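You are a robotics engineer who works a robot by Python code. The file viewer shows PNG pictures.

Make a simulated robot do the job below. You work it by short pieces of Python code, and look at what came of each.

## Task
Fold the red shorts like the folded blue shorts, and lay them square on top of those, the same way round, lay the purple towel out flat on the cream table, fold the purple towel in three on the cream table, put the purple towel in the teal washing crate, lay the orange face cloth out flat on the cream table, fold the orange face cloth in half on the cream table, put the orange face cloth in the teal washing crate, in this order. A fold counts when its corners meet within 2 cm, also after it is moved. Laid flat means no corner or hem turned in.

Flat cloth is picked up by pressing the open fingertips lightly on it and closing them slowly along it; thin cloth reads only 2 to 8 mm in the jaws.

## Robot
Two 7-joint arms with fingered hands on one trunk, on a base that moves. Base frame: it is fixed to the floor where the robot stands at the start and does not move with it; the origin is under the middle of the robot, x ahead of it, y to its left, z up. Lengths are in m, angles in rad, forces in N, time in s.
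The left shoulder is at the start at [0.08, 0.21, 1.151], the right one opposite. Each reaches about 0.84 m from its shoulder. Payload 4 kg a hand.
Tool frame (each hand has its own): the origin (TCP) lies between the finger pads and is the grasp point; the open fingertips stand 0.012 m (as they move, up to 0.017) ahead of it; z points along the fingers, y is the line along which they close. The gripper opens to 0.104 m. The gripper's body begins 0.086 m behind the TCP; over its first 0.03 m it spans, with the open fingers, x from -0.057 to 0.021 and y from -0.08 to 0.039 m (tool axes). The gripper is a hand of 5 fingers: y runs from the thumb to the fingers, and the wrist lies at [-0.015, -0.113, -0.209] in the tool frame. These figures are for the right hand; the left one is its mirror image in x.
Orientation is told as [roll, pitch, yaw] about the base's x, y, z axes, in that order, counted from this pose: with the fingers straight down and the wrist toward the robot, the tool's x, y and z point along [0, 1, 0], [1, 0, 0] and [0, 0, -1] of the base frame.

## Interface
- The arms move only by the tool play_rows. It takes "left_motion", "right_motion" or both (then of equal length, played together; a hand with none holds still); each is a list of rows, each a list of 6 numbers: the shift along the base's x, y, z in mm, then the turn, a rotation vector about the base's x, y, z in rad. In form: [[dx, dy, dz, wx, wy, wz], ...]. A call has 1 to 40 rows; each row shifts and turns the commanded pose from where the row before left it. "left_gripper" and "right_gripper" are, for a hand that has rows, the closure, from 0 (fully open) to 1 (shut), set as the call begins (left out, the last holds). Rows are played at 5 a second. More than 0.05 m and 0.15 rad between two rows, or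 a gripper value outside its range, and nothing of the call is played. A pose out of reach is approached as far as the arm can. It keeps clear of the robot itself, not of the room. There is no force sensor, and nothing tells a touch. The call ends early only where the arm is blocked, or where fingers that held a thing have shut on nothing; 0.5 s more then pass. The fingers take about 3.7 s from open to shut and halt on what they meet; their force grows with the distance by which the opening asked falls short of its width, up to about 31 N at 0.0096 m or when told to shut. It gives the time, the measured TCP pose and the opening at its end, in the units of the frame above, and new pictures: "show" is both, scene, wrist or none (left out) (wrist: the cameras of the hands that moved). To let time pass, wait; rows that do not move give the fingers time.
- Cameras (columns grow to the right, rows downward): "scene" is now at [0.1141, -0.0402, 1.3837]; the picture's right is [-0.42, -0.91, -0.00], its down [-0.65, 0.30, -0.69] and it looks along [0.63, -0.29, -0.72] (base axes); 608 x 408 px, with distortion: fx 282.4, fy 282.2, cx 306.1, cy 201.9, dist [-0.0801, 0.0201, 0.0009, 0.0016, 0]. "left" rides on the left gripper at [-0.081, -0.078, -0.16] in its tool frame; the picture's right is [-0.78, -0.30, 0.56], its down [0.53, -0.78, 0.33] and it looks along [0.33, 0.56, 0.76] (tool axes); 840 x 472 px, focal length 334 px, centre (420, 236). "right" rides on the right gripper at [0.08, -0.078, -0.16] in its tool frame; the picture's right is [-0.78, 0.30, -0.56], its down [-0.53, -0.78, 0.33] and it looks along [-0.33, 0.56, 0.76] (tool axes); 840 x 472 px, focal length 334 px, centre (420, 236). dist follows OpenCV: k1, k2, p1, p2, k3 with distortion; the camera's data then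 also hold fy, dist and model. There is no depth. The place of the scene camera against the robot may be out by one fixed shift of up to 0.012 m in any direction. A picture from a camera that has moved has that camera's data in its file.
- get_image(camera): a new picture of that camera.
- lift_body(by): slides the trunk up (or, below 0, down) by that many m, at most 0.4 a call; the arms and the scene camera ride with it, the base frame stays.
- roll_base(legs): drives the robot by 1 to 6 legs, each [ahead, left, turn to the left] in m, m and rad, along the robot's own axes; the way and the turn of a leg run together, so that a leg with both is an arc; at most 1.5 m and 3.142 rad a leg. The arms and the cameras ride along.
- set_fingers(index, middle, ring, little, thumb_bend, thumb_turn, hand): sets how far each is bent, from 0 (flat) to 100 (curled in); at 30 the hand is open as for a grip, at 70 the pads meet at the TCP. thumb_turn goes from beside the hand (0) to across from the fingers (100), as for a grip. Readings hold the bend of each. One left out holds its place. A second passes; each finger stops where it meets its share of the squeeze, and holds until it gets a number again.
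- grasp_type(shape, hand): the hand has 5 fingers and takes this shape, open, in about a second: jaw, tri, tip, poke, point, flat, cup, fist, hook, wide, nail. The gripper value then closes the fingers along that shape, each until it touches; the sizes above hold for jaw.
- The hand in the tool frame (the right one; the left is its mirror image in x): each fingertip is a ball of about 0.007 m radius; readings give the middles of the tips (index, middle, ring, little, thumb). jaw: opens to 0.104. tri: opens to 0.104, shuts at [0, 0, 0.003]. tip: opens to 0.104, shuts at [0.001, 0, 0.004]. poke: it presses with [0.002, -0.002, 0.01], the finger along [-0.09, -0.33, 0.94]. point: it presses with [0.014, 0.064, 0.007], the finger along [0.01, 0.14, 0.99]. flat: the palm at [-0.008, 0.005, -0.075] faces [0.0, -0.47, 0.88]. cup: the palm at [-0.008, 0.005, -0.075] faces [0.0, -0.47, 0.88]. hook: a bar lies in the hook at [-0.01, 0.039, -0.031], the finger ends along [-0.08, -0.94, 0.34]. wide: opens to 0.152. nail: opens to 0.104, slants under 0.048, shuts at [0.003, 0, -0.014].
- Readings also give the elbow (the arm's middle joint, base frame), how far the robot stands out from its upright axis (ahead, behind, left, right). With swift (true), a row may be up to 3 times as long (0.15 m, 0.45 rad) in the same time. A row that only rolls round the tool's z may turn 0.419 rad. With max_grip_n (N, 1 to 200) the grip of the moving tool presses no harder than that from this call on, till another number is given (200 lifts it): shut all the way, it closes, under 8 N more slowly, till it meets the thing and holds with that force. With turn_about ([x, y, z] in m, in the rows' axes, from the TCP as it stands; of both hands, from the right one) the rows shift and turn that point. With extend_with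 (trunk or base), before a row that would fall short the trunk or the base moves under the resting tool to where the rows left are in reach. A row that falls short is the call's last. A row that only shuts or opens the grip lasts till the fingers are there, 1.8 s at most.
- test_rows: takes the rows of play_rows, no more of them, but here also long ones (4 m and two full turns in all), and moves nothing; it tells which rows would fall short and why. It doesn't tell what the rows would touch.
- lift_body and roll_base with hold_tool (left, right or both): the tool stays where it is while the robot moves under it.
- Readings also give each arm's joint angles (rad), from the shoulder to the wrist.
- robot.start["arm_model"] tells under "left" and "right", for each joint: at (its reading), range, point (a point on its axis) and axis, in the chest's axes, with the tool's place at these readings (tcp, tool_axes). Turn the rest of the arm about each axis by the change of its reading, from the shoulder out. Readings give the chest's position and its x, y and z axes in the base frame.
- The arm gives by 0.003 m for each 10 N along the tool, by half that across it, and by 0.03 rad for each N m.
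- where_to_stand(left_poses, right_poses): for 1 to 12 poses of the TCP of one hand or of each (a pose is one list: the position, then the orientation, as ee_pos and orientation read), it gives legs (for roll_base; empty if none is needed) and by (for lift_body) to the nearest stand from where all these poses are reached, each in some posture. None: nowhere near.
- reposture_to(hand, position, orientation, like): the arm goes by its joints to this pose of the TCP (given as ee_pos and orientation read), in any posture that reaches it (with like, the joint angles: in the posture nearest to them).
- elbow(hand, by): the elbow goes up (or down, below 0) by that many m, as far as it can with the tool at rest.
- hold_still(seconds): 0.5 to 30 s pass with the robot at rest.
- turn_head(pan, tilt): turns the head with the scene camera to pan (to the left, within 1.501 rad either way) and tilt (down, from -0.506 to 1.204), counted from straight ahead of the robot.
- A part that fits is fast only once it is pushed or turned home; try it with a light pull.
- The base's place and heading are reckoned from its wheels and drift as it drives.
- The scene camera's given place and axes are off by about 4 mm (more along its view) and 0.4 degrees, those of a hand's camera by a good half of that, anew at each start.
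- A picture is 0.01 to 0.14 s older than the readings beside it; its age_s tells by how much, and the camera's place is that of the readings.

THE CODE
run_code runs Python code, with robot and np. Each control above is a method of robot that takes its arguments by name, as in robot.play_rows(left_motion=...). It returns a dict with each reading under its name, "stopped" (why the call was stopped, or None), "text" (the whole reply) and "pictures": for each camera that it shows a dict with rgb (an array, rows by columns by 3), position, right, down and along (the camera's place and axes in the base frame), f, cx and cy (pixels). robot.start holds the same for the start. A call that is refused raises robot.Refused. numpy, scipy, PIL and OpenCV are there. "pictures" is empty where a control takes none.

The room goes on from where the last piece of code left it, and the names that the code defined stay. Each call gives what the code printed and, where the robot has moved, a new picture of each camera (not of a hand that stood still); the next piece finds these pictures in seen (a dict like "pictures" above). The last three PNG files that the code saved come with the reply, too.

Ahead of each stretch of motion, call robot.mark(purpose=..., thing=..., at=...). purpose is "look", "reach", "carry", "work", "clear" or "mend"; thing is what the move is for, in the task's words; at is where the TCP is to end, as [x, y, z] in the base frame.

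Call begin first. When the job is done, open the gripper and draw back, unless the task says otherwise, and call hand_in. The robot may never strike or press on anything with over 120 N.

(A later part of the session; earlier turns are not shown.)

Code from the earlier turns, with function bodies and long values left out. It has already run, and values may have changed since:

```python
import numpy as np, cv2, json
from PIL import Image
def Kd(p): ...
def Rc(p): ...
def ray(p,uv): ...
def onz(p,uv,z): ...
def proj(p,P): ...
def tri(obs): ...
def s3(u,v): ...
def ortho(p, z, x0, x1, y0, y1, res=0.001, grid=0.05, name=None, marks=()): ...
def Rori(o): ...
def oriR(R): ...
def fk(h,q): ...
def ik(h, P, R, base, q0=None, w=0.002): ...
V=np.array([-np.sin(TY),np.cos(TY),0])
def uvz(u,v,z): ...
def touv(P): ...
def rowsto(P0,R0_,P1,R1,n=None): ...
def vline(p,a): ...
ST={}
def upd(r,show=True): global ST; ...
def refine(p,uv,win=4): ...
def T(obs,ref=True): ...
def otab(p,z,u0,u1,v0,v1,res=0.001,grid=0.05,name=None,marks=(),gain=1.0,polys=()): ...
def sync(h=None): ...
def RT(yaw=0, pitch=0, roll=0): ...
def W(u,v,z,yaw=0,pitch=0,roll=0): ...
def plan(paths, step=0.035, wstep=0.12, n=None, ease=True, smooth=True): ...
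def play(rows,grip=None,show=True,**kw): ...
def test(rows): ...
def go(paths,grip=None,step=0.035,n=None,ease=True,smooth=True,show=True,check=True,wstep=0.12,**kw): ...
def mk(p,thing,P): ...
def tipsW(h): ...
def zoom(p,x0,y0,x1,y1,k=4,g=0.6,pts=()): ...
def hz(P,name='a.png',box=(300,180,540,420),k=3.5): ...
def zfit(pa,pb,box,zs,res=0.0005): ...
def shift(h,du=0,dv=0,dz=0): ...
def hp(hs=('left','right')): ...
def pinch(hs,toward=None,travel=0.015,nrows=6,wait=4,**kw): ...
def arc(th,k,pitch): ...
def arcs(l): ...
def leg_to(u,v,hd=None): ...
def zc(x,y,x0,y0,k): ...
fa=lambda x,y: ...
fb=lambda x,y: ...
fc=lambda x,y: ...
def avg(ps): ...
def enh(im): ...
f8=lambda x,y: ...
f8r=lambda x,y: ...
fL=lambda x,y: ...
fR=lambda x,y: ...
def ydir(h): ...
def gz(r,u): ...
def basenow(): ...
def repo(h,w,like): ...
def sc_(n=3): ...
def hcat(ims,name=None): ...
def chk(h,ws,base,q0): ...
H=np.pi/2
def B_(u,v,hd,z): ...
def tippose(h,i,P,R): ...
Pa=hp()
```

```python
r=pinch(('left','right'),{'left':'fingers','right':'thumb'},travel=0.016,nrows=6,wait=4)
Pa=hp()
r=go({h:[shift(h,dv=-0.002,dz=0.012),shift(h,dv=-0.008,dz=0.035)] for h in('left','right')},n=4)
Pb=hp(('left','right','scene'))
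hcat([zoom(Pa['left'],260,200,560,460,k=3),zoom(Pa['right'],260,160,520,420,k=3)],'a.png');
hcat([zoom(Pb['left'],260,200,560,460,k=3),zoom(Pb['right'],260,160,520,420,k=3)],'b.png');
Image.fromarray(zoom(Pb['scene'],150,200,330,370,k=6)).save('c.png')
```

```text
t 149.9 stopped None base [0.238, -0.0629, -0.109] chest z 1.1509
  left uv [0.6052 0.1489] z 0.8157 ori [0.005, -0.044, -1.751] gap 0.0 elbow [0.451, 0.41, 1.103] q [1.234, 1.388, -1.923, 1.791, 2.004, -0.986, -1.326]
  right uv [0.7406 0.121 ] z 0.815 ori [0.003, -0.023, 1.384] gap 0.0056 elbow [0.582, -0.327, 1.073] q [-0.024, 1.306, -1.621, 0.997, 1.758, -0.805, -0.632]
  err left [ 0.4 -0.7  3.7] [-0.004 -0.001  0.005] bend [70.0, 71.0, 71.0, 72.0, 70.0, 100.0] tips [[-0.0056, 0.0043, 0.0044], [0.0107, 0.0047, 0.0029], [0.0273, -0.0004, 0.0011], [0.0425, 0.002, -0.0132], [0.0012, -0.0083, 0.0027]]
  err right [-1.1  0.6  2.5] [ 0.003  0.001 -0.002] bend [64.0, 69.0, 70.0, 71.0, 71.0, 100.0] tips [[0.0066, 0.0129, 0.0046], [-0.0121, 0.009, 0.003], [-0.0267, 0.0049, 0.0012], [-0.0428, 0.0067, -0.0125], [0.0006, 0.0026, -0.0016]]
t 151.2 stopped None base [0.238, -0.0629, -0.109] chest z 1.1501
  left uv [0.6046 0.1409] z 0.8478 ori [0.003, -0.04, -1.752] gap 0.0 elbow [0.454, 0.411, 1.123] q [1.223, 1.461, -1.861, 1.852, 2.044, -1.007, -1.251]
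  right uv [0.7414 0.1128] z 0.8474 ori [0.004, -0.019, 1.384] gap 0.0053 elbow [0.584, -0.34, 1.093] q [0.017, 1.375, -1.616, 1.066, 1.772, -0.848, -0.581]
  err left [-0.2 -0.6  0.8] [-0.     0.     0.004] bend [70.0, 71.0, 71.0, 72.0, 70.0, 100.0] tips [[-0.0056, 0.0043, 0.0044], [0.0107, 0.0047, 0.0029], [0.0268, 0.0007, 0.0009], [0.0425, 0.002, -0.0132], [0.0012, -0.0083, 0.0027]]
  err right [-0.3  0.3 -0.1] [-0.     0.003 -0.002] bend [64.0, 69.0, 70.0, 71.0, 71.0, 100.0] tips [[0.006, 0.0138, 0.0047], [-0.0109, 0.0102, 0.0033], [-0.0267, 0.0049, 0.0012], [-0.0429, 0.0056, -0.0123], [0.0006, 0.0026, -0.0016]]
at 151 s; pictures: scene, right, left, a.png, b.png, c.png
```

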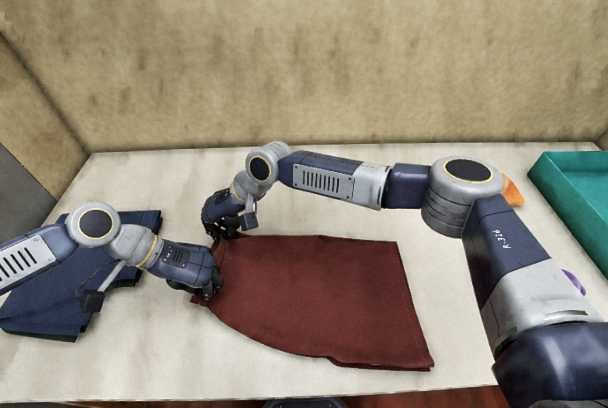

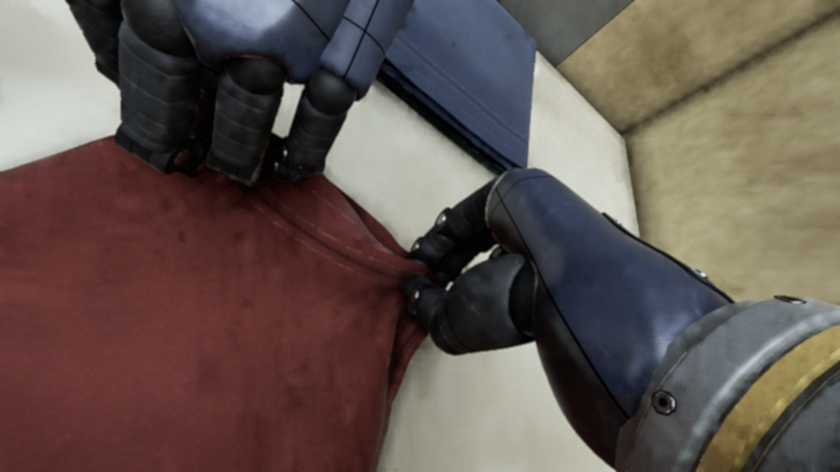

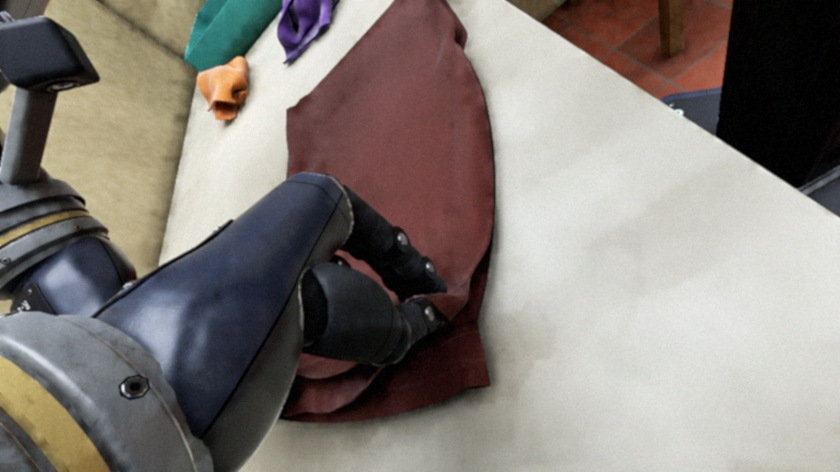

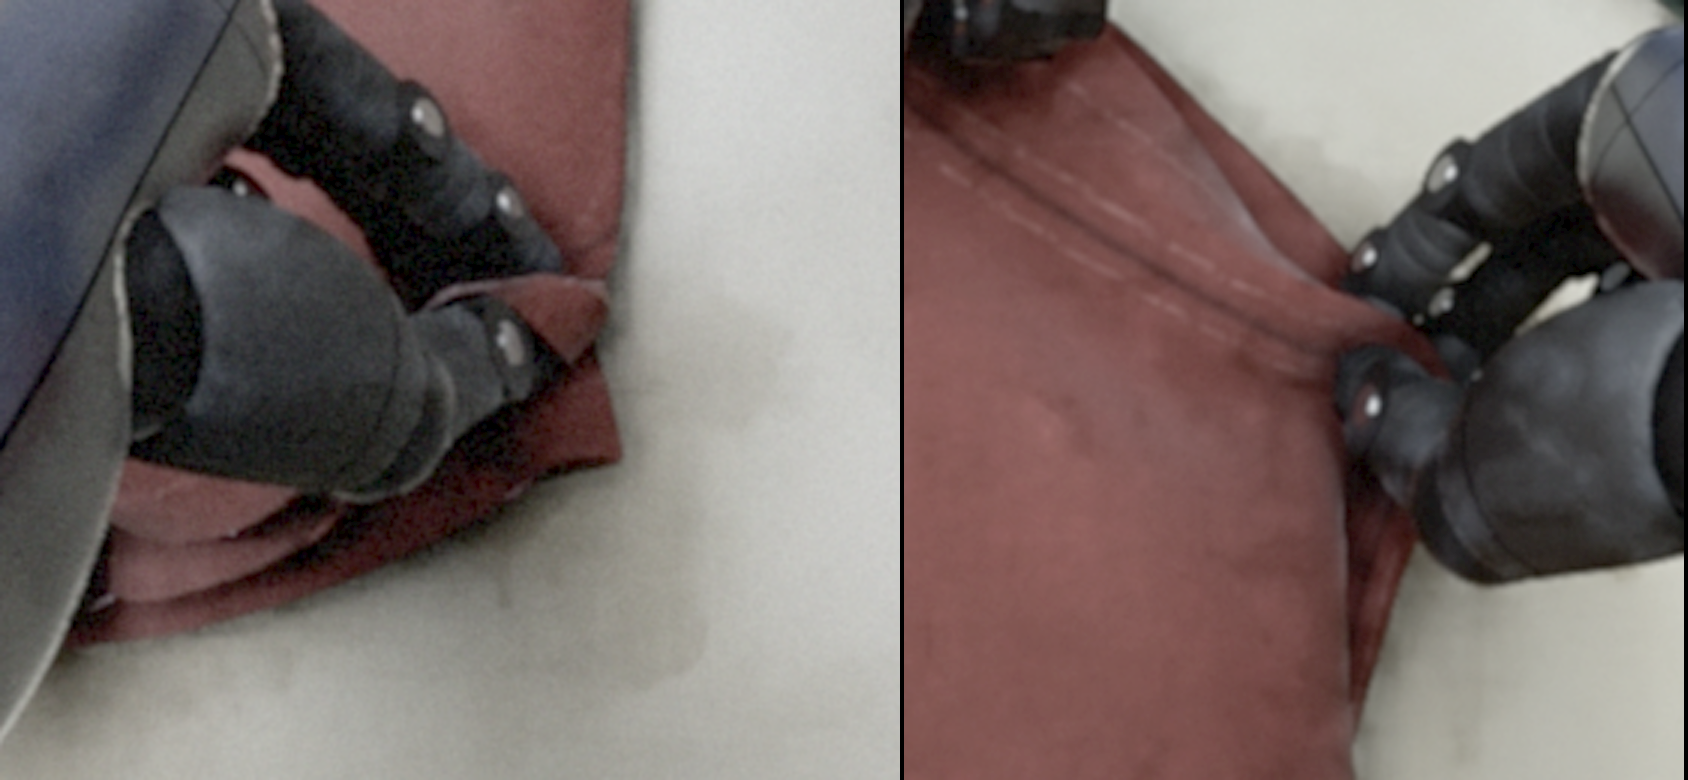

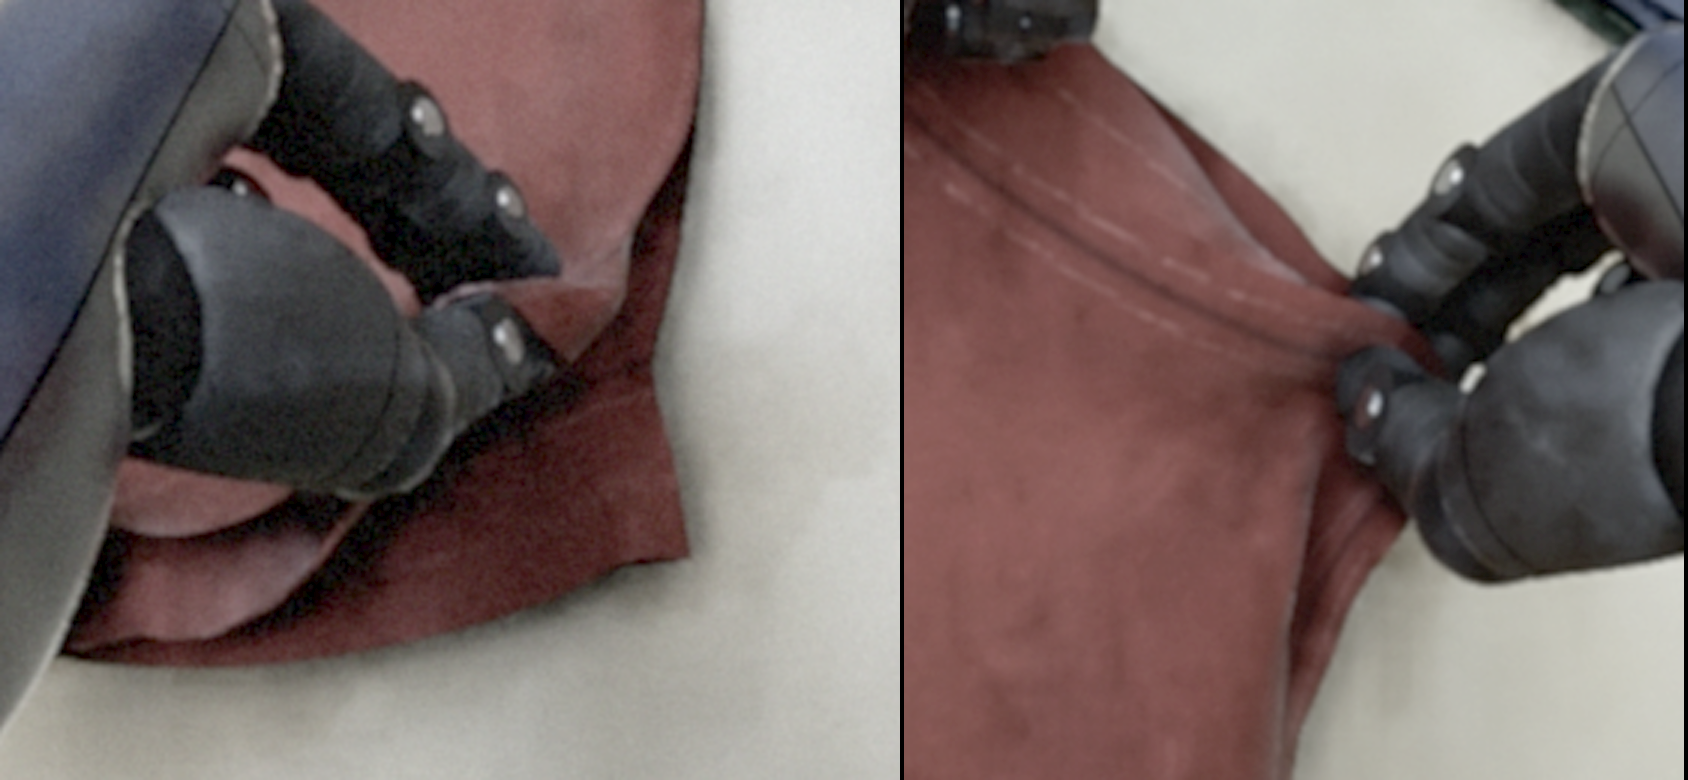

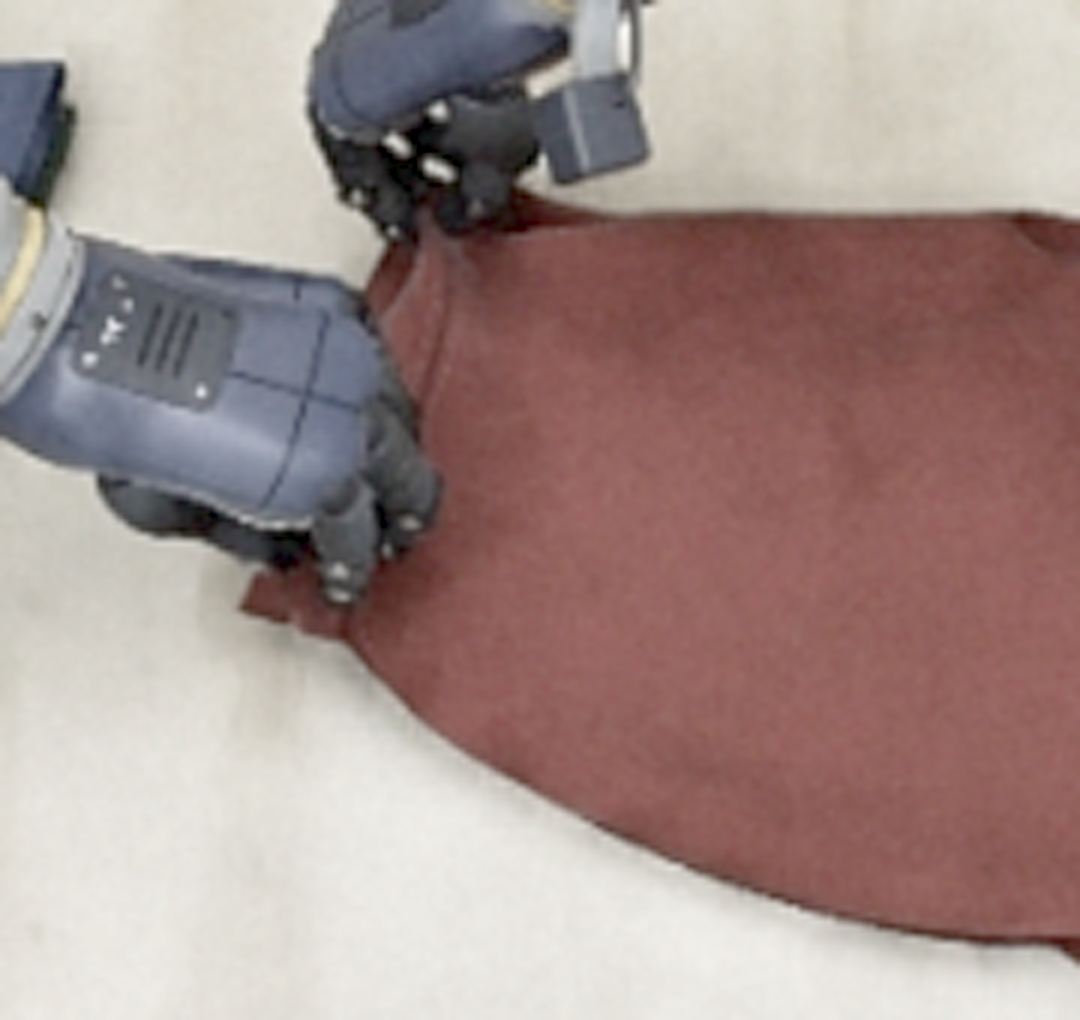

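```python
hcat([otab(Pb['left'],0.803,0.55,0.8,0.08,0.23,res=0.0003,gain=1.7),otab(Pa['left'],0.803,0.55,0.8,0.08,0.23,res=0.0003,gain=1.7)],'a.png');
otab(Pb['scene'],0.806,0.40,0.82,-0.38,0.22,res=0.0005,gain=1.5,name='b.png');
for h in('left','right'): print([(touv(t),t[2].round(4)) for t in tipsW(h)])
```

```text
[(array([0.5986, 0.1369]), np.float64(0.8436)), (array([0.6149, 0.1353]), np.float64(0.8451)), (array([0.6312, 0.1382]), np.float64(0.847)), (array([0.6468, 0.1362]), np.float64(0.8612)), (array([0.6064, 0.149 ]), np.float64(0.8448))]
[(array([0.7365, 0.1272]), np.float64(0.843)), (array([0.753 , 0.1222]), np.float64(0.8443)), (array([0.7684, 0.1155]), np.float64(0.8462)), (array([0.7846, 0.1147]), np.float64(0.8596)), (array([0.741 , 0.1154]), np.float64(0.8491))]
at 151 s; pictures: a.png, b.png
```

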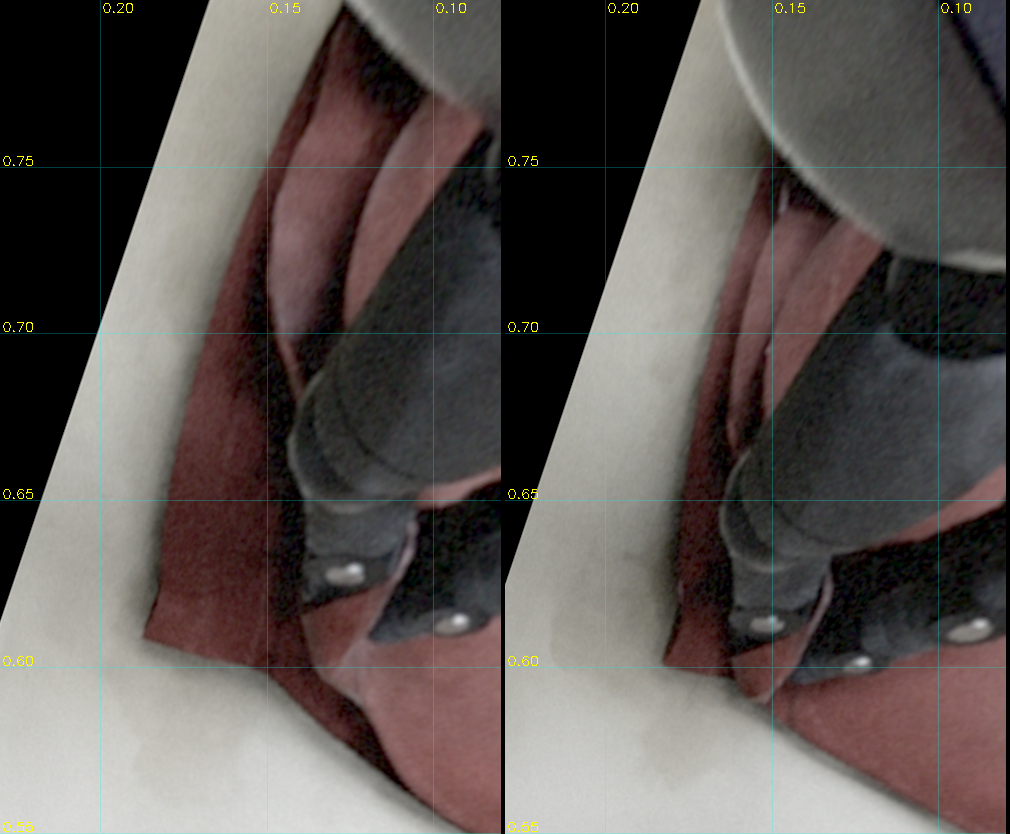

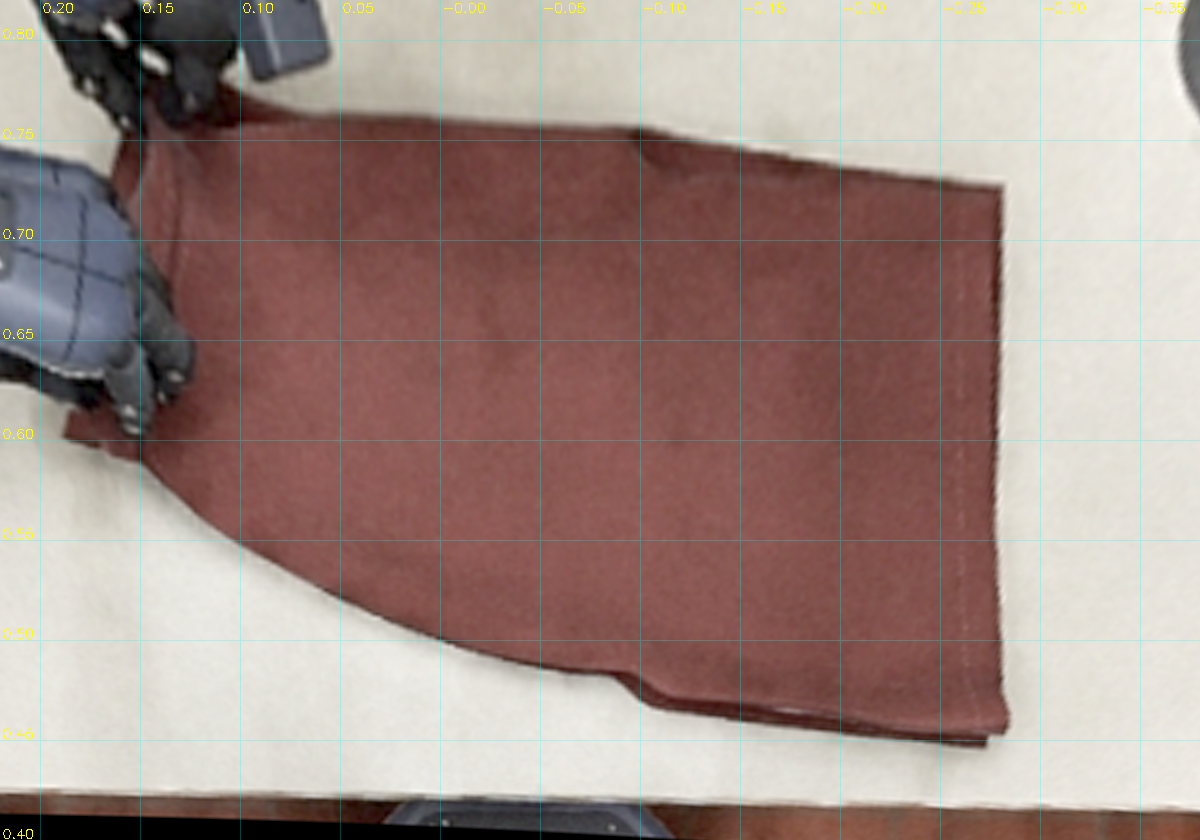

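```python
import inspect
S=sc_();P=hp()
Image.fromarray(cv2.resize(S['rgb'],None,fx=2,fy=2,interpolation=cv2.INTER_CUBIC)).save('a.png')
Image.fromarray(np.vstack([P['left']['rgb'],P['right']['rgb']])).save('b.png')
otab(P['left'],0.803,0.5,0.8,0.0,0.3,res=0.0004,grid=0.02,gain=1.5,name='c.png');
for h in('left','right'): print(h,touv(np.array(ST[h+'_ee_pos'])),ST[h+'_ee_pos'],ST[h+'_finger_gap'],[ (touv(t),round(t[2],3)) for t in tipsW(h)])
```

```text
left [0.6046 0.1409] [0.616, 0.0768, 0.8478] 0.0 [(array([0.5986, 0.1369]), np.float64(0.844)), (array([0.6149, 0.1353]), np.float64(0.845)), (array([0.6312, 0.1382]), np.float64(0.847)), (array([0.6468, 0.1362]), np.float64(0.861)), (array([0.6064, 0.149 ]), np.float64(0.845))]
right [0.7414 0.1128] [0.7491, 0.0345, 0.8474] 0.0053 [(array([0.7365, 0.1272]), np.float64(0.843)), (array([0.753 , 0.1222]), np.float64(0.844)), (array([0.7684, 0.1155]), np.float64(0.846)), (array([0.7846, 0.1147]), np.float64(0.86)), (array([0.741 , 0.1154]), np.float64(0.849))]
at 151 s; pictures: a.png, b.png, c.png
```

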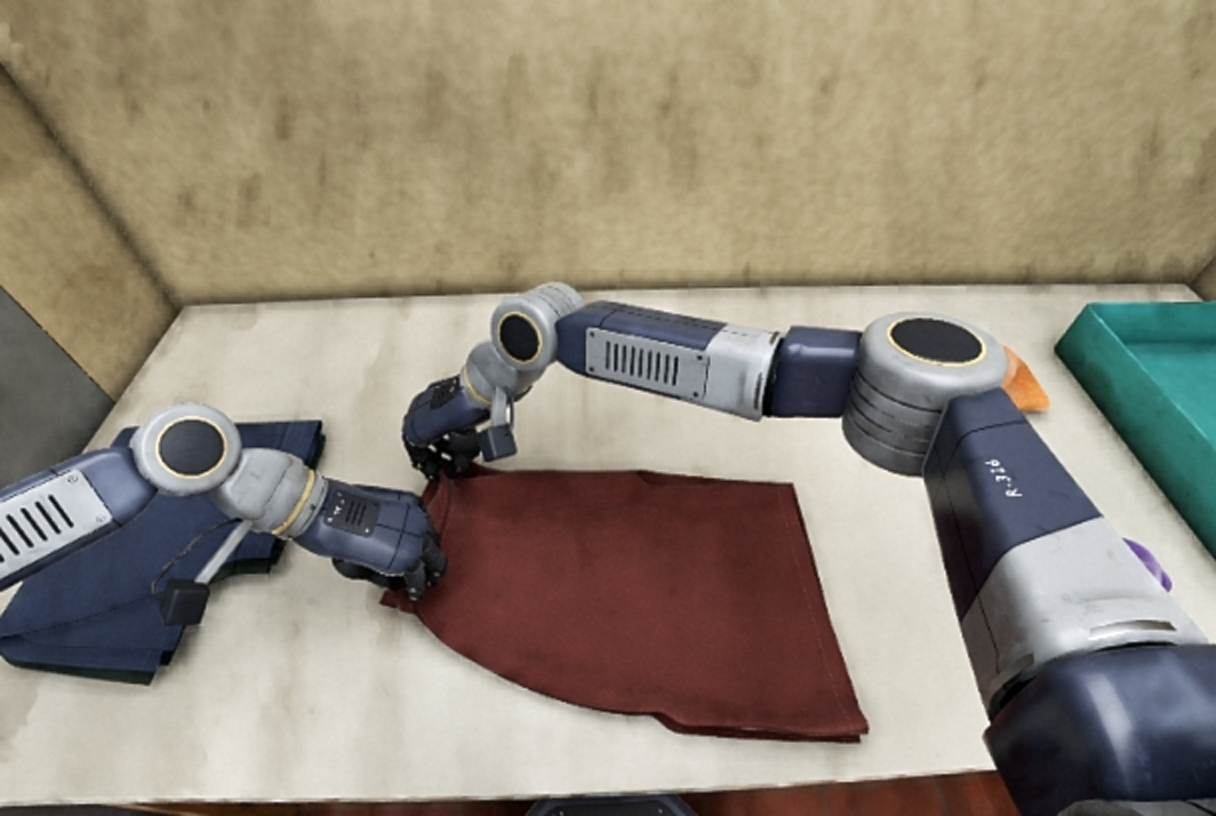

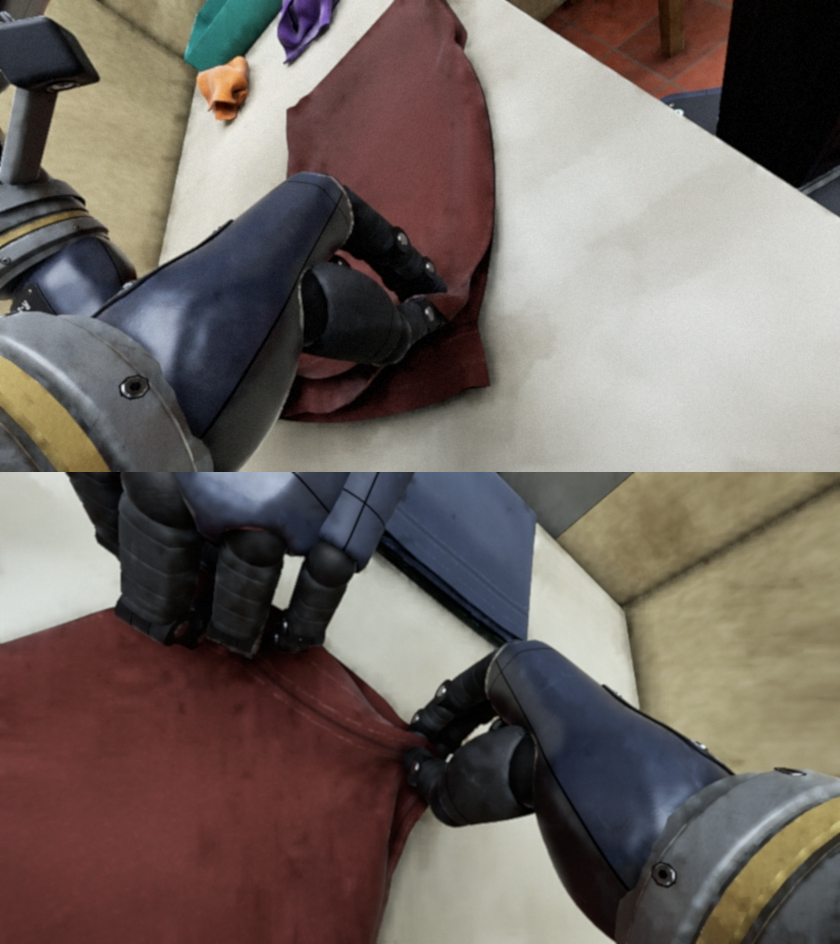

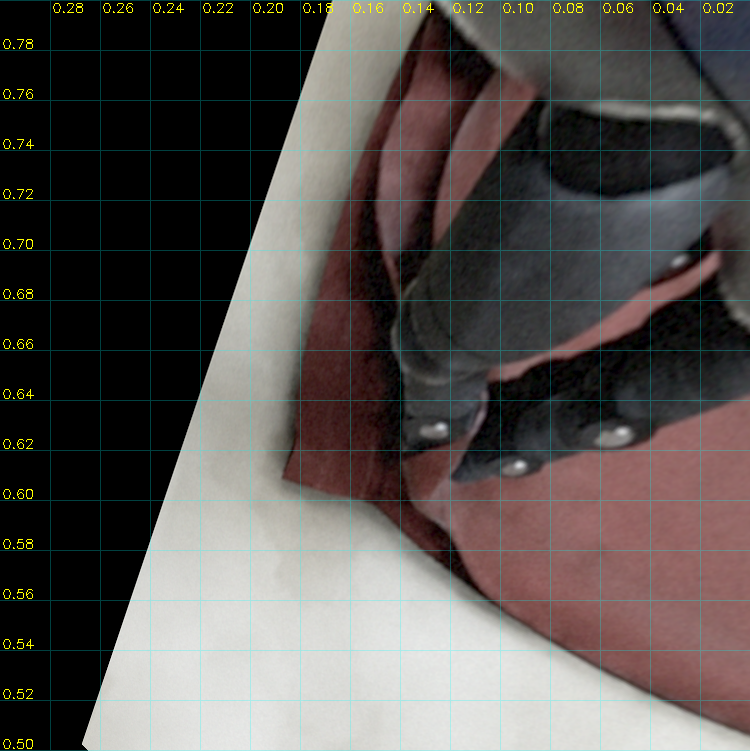

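```python
mk('mend','red shorts, near waist corner (lower leg missed)',uvz(0.615,0.146,0.821))
go({'left':[W(0.613,0.148,0.823,-H-0.04,0,-0.05)]},n=4,show=False)
r=go({'left':[W(0.615,0.146,0.8225,-H-0.04,0,-0.05)]},grip={'left':0.55},n=9)
P=hp()
print([(touv(t),round(t[2],4)) for t in tipsW('left')])
Image.fromarray(np.vstack([P['left']['rgb'],P['right']['rgb']])).save('b.png')
otab(P['left'],0.803,0.54,0.74,0.06,0.24,res=0.0003,grid=0.02,gain=1.6,name='c.png',marks=[touv(t) for t in tipsW('left')]);
```

```text
t 154.7 stopped None base [0.238, -0.0629, -0.109] chest z 1.1502
  left uv [0.6144 0.146 ] z 0.8233 ori [-0.002, -0.051, -1.717] gap 0.0473 elbow [0.454, 0.409, 1.104] q [1.222, 1.396, -1.895, 1.784, 2.014, -0.988, -1.285]
  right uv [0.7416 0.1128] z 0.8473 ori [0.004, -0.019, 1.384] gap 0.0053 elbow [0.584, -0.339, 1.093] q [0.017, 1.375, -1.616, 1.066, 1.772, -0.848, -0.583]
  err left [-0.6  0.1  0.8] [-0.     0.004 -0.001] bend [52.0, 52.0, 52.0, 52.0, 50.0, 100.0] tips [[-0.0055, 0.0304, 0.0037], [0.0112, 0.0305, 0.0034], [0.0269, 0.031, 0.0004], [0.0429, 0.0323, -0.0125], [0.0, -0.0327, 0.0037]]
[(array([0.6076, 0.1157]), np.float64(0.8212)), (array([0.6243, 0.1149]), np.float64(0.8214)), (array([0.64  , 0.1139]), np.float64(0.8244)), (array([0.656 , 0.1126]), np.float64(0.8373)), (array([0.6157, 0.1784]), np.float64(0.8179))]
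at 155 s; pictures: scene, left, b.png, c.png
```

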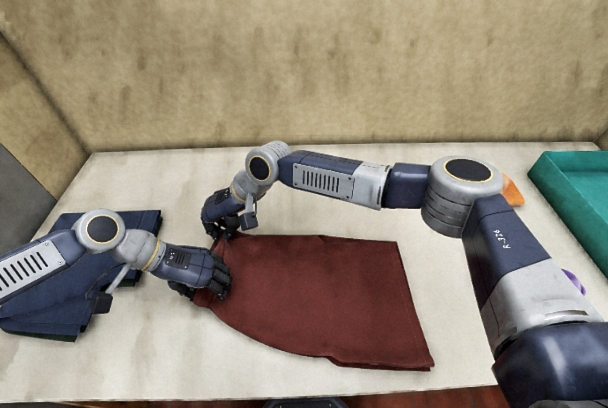

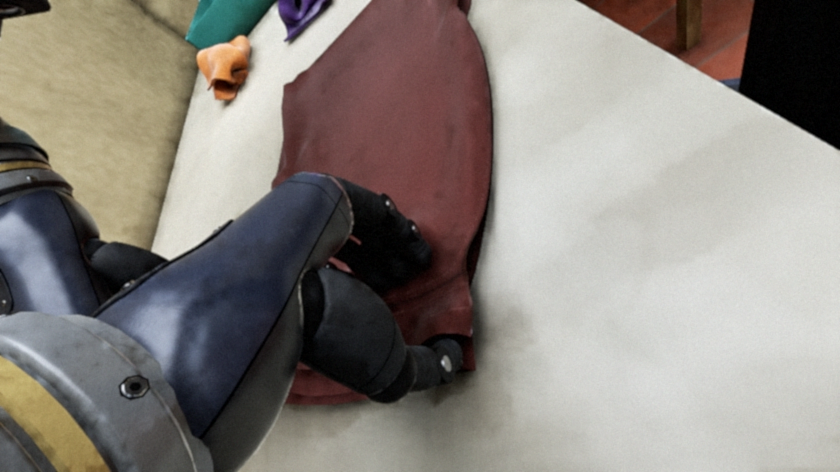

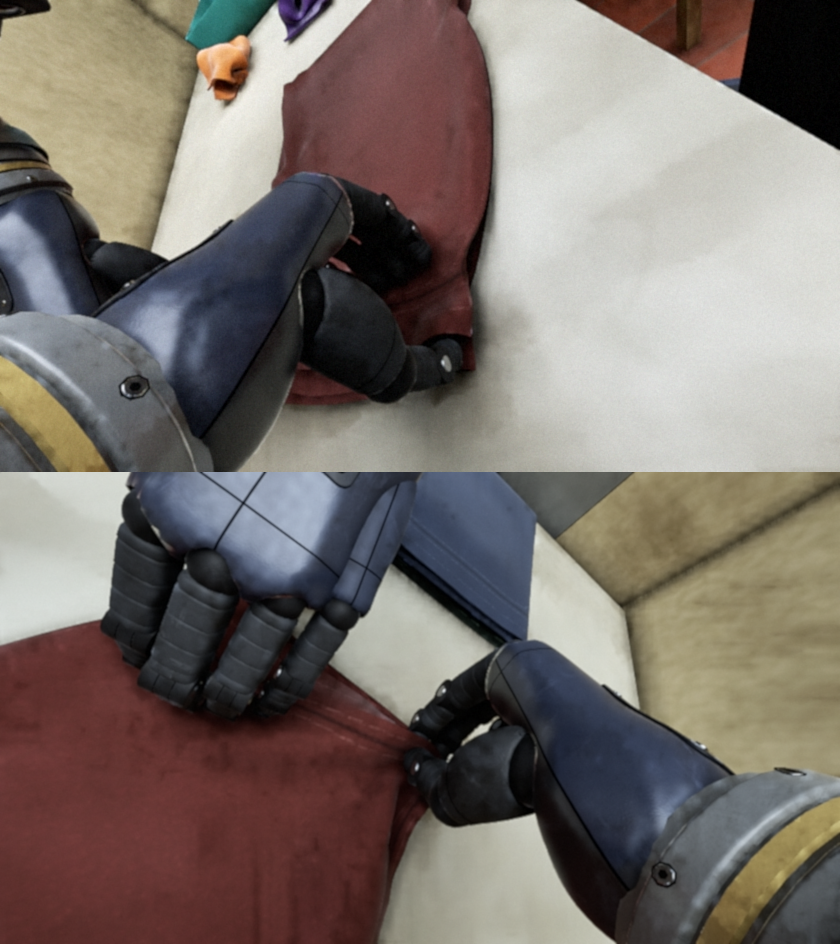

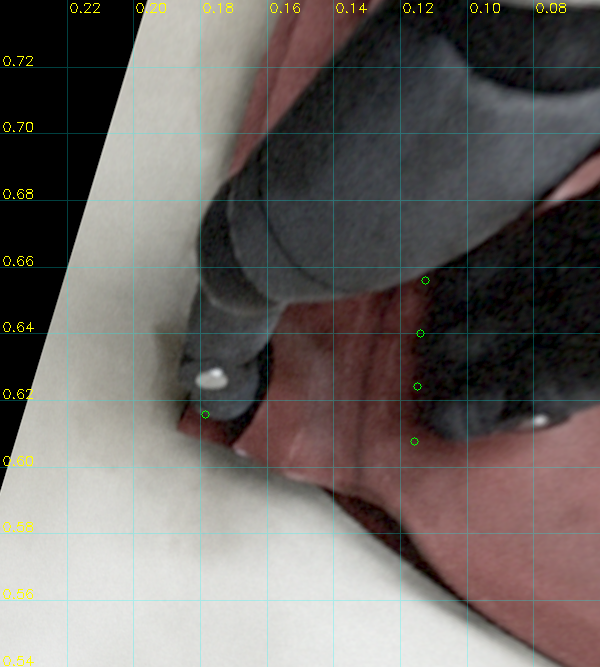

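```python
go({'left':[W(0.618,0.144,0.8128,-H-0.04,0,-0.05)]},n=3,show=False)
print([(touv(t),round(t[2],4)) for t in tipsW('left')])
rows=plan({'left':[W(0.618,0.122,0.812,-H-0.04,0,-0.17)]},n=8,ease=False)
rows['left']+=[[0]*6]*3
r=play(rows,{'left':1.0})
P=hp()
print([(touv(t),round(t[2],4)) for t in tipsW('left')])
Image.fromarray(zoom(P['left'],300,200,560,440,k=4)).save('b.png')
```

```text
[(array([0.6106, 0.1139]), np.float64(0.8125)), (array([0.6277, 0.1131]), np.float64(0.8121)), (array([0.6428, 0.1117]), np.float64(0.8161)), (array([0.6588, 0.1104]), np.float64(0.8291)), (array([0.6186, 0.1762]), np.float64(0.8097))]
t 158.5 stopped None base [0.238, -0.0629, -0.109] chest z 1.1514
  left uv [0.6184 0.1217] z 0.8164 ori [0.007, -0.171, -1.712] gap 0.0 elbow [0.45, 0.404, 1.074] q [1.225, 1.29, -1.892, 1.735, 2.056, -0.979, -1.368]
  right uv [0.7413 0.1126] z 0.8476 ori [0.004, -0.019, 1.384] gap 0.0053 elbow [0.584, -0.339, 1.093] q [0.016, 1.372, -1.616, 1.063, 1.772, -0.846, -0.585]
  err left [ 0.3 -0.4  4.4] [-0.001  0.     0.004] bend [71.0, 72.0, 72.0, 72.0, 62.0, 100.0] tips [[-0.0056, -0.0005, 0.003], [0.0128, -0.0008, 0.0039], [0.0273, -0.0008, 0.0], [0.0426, 0.0015, -0.0132], [0.0006, -0.0161, 0.0017]]
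[(array([0.6128, 0.1219]), np.float64(0.8133)), (array([0.6312, 0.1214]), np.float64(0.8125)), (array([0.6457, 0.1215]), np.float64(0.8165)), (array([0.6609, 0.121 ]), np.float64(0.83)), (array([0.6195, 0.1372]), np.float64(0.812))]
at 158 s; pictures: scene, left, b.png
```

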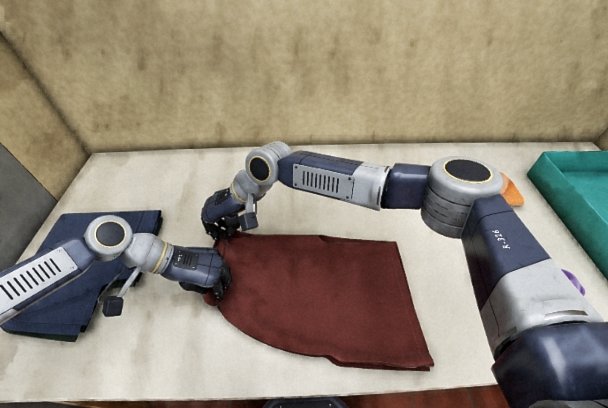

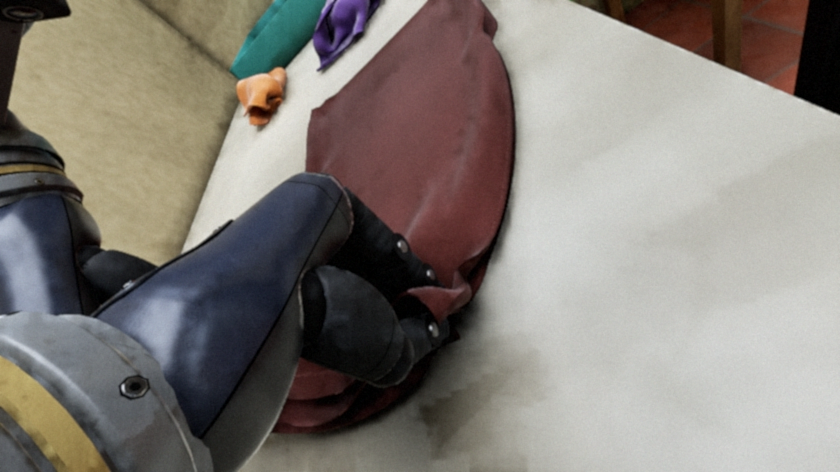

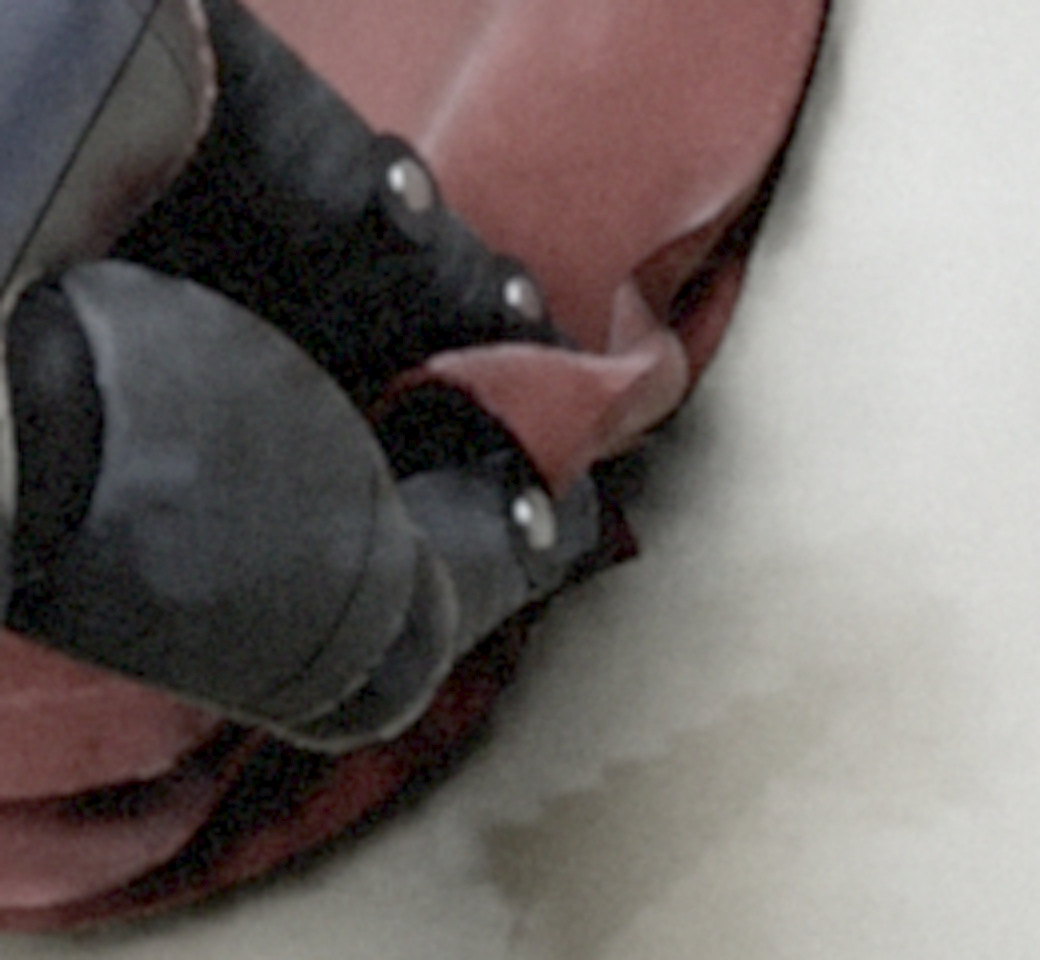

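```python
mk('work','red shorts, waist fold',uvz(0.606,0.115,0.85))
r=go({'left':[W(0.614,0.121,0.83,-H-0.04,0,-0.14),W(0.606,0.115,0.85,-H-0.04,0,-0.08)]},n=5)
P=hp();S=sc_()
Image.fromarray(np.hstack([zoom(P['left'],280,160,560,440,k=3),zoom(P['right'],240,90,520,370,k=3)])).save('b.png')
otab(S,0.803,0.4,0.9,-0.35,0.3,res=0.0007,gain=1.4,name='c.png');
```

```text
t 159.9 stopped None base [0.238, -0.0629, -0.109] chest z 1.1508
  left uv [0.6057 0.114 ] z 0.8506 ori [0.0, -0.084, -1.712] gap 0.0 elbow [0.463, 0.407, 1.115] q [1.192, 1.433, -1.861, 1.874, 2.03, -0.942, -1.176]
  right uv [0.7413 0.1129] z 0.8474 ori [0.005, -0.019, 1.384] gap 0.0053 elbow [0.584, -0.339, 1.093] q [0.017, 1.374, -1.616, 1.066, 1.772, -0.848, -0.583]
  err left [-0.4 -1.   0.6] [-0.004  0.004  0.004] bend [71.0, 72.0, 72.0, 72.0, 64.0, 100.0] tips [[-0.0063, 0.0015, 0.0035], [0.0119, -0.0002, 0.0042], [0.0276, 0.0004, 0.0004], [0.0426, 0.0015, -0.0132], [0.0009, -0.0149, 0.0028]]
at 160 s; pictures: scene, left, b.png, c.png
```

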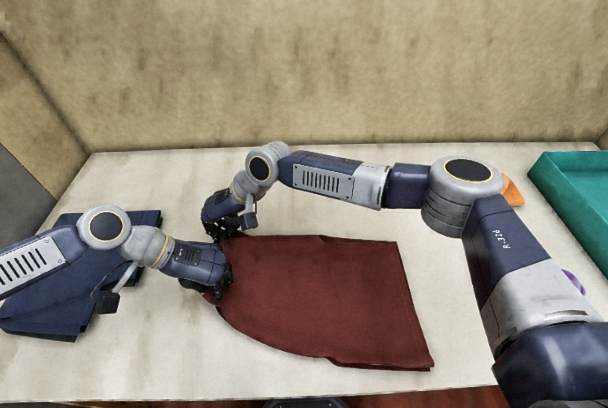

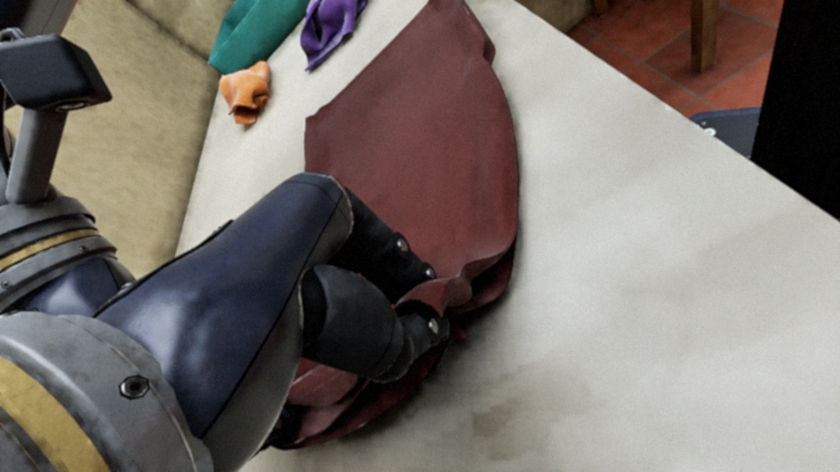

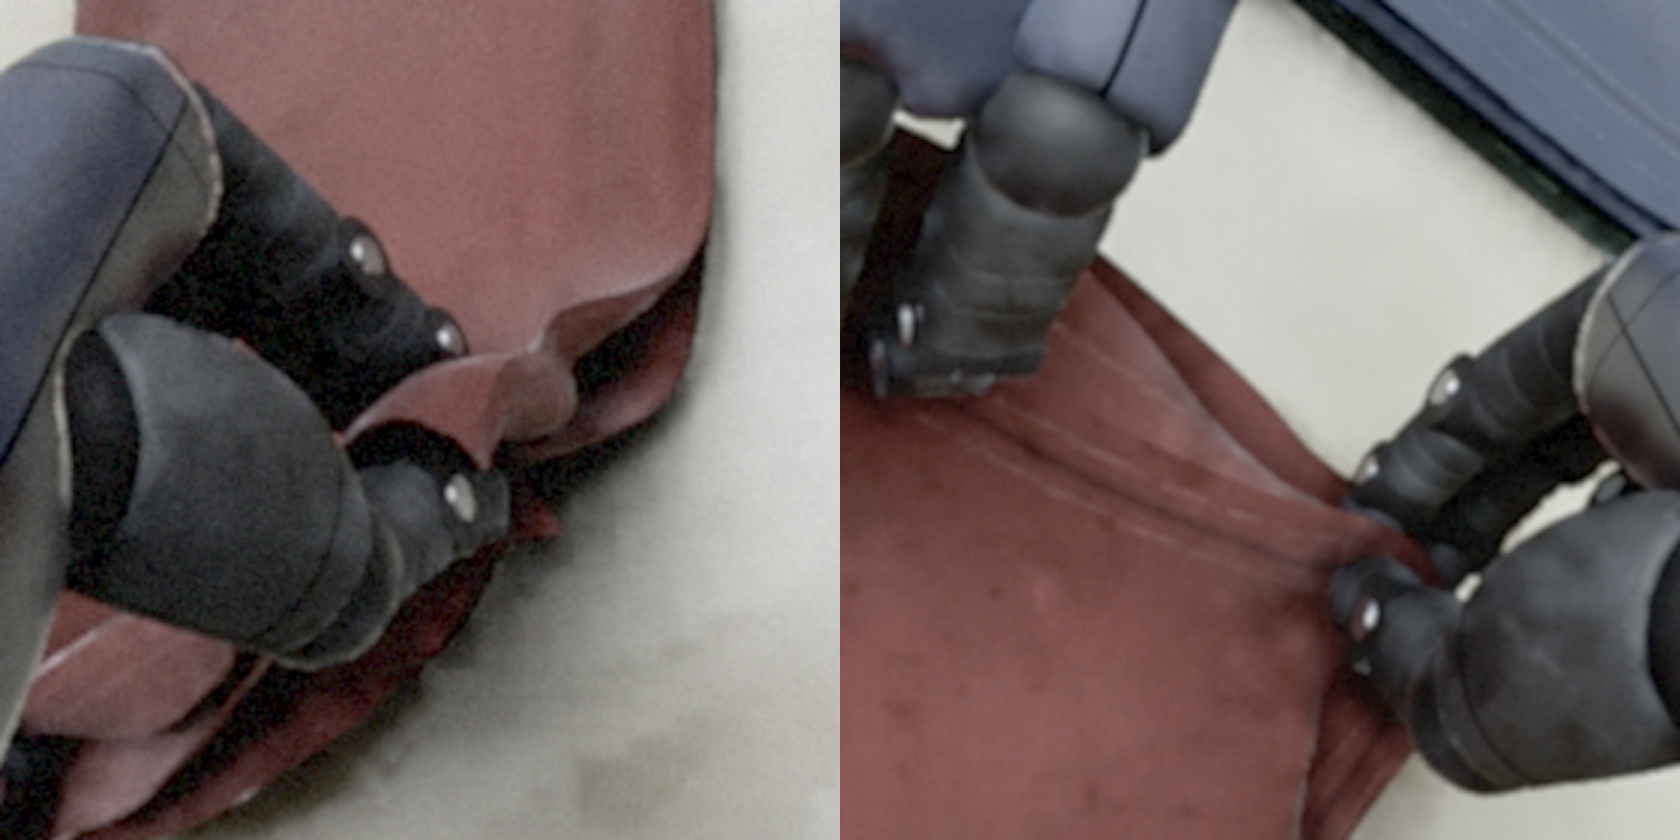

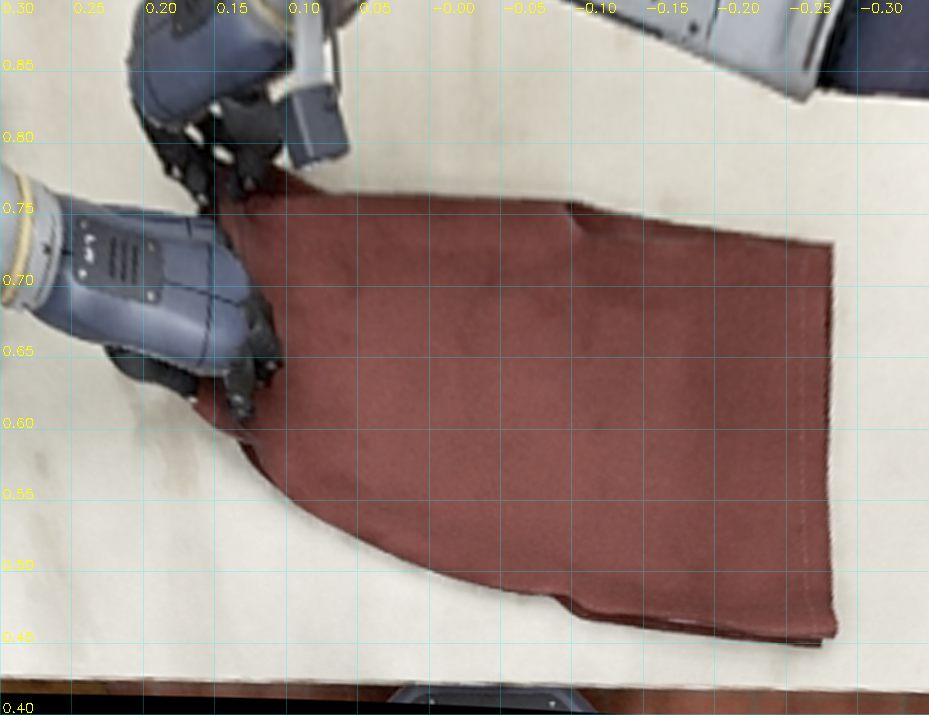

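```python
import os,glob
print([(f,os.path.getmtime(f)) for f in glob.glob('*.png')])
g=dict(globals())
for k,v in g.items():
    if isinstance(v,dict) and 'rgb' in v: print(k,v['rgb'].shape,np.round(v['position'],3))
    elif isinstance(v,dict) and any(isinstance(x,dict) and 'rgb' in x for x in v.values()): print(k,{a:np.round(b['position'],3).tolist() for a,b in v.items() if isinstance(b,dict) and 'rgb' in b})
```

```text
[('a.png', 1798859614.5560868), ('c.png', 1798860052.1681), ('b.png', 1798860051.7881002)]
seen {'scene': [0.358, -0.081, 1.38], 'right': [0.656, -0.031, 1.006], 'left': [0.547, 0.151, 1.003]}
c (472, 840, 3) [0.475 0.021 0.955]
p (472, 840, 3) [ 0.496 -0.505  0.978]
S0 {'scene': [0.114, -0.04, 1.384], 'right': [0.235, -0.33, 1.221], 'left': [0.466, -0.1, 1.286]}
sc (408, 608, 3) [ 0.114 -0.04   1.384]
r_ (472, 840, 3) [ 0.235 -0.33   1.221]
l_ (472, 840, 3) [ 0.466 -0.1    1.286]
B1 (408, 608, 3) [0.116 0.038 1.389]
D1 (408, 608, 3) [ 0.09  -0.02   1.354]
b (472, 840, 3) [ 0.332 -0.237  0.984]
P {'left': [0.547, 0.151, 1.003], 'right': [0.656, -0.031, 1.006]}
A1 (408, 608, 3) [ 0.383 -0.117  1.38 ]
P1 {'scene': [0.383, -0.117, 1.38], 'right': [0.494, -0.442, 1.221], 'left': [0.729, -0.215, 1.286]}
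P2 {'scene': [0.386, -0.115, 1.38], 'right': [0.921, -0.293, 1.057], 'left': [0.85, -0.014, 1.058]}
P3 {'left': [0.851, -0.018, 0.984], 'right': [0.941, -0.301, 0.984]}
P4 {'left': [0.851, -0.019, 0.971], 'right': [0.94, -0.301, 0.972]}
P5 {'left': [0.835, -0.017, 0.972], 'right': [0.924, -0.298, 0.972]}
P6 {'left': [0.475, 0.021, 0.955], 'right': [0.332, -0.237, 0.984], 'scene': [0.166, -0.085, 1.38]}
P7 {'left': [0.499, 0.019, 1.005], 'right': [0.344, -0.239, 1.004], 'scene': [0.166, -0.085, 1.381]}
L (472, 840, 3) [0.499 0.019 1.005]
Rr (472, 840, 3) [ 0.344 -0.239  1.004]
P8 {'left': [0.521, 0.03, 0.999], 'right': [0.365, -0.248, 0.996]}
P9 {'left': [0.5, 0.04, 0.977], 'right': [0.375, -0.25, 0.977]}
P10 {'left': [0.471, 0.054, 0.975], 'right': [0.356, -0.248, 0.977], 'scene': [0.166, -0.085, 1.38]}
P11 {'scene': [0.168, -0.085, 1.379], 'right': [0.599, -0.272, 1.192], 'left': [0.628, 0.006, 1.074]}
P12 {'left': [0.465, 0.022, 0.934], 'right': [0.326, -0.243, 0.94], 'scene': [0.166, -0.085, 1.38]}
P13 {'left': [0.447, 0.025, 0.919], 'right': [0.294, -0.24, 0.918], 'scene': [0.165, -0.085, 1.38]}
P14 {'left': [0.459, 0.032, 1.021], 'right': [0.324, -0.266, 1.021], 'scene': [0.166, -0.086, 1.38]}
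P15 {'right': [0.496, -0.506, 0.977]}
P16 {'right': [0.62, -0.261, 0.979], 'scene': [0.167, -0.085, 1.38]}
P17 {'left': [0.4, -0.126, 1.015], 'right': [0.378, -0.243, 1.015], 'scene': [0.166, -0.085, 1.38]}
Pa {'left': [0.552, 0.182, 0.971], 'right': [0.656, -0.023, 0.973]}
Pb {'left': [0.551, 0.174, 1.004], 'right': [0.656, -0.031, 1.006], 'scene': [0.358, -0.081, 1.379]}
Pc {'left': [0.352, -0.109, 1.016], 'right': [0.321, -0.231, 1.016], 'scene': [0.166, -0.085, 1.38]}
P18 {'left': [0.463, 0.136, 1.041], 'right': [0.496, -0.505, 0.978], 'scene': [0.167, -0.084, 1.38]}
Ps (408, 608, 3) [ 0.166 -0.084  1.38 ]
P19 {'left': [0.532, 0.177, 1.017], 'right': [0.656, -0.019, 1.019], 'scene': [0.357, -0.081, 1.38]}
P20 {'left': [0.537, 0.179, 1.003], 'right': [0.656, -0.019, 1.019], 'scene': [0.358, -0.081, 1.379]}
S (408, 608, 3) [ 0.358 -0.081  1.38 ]
at 160 s; pictures: none, as the robot has not moved
```

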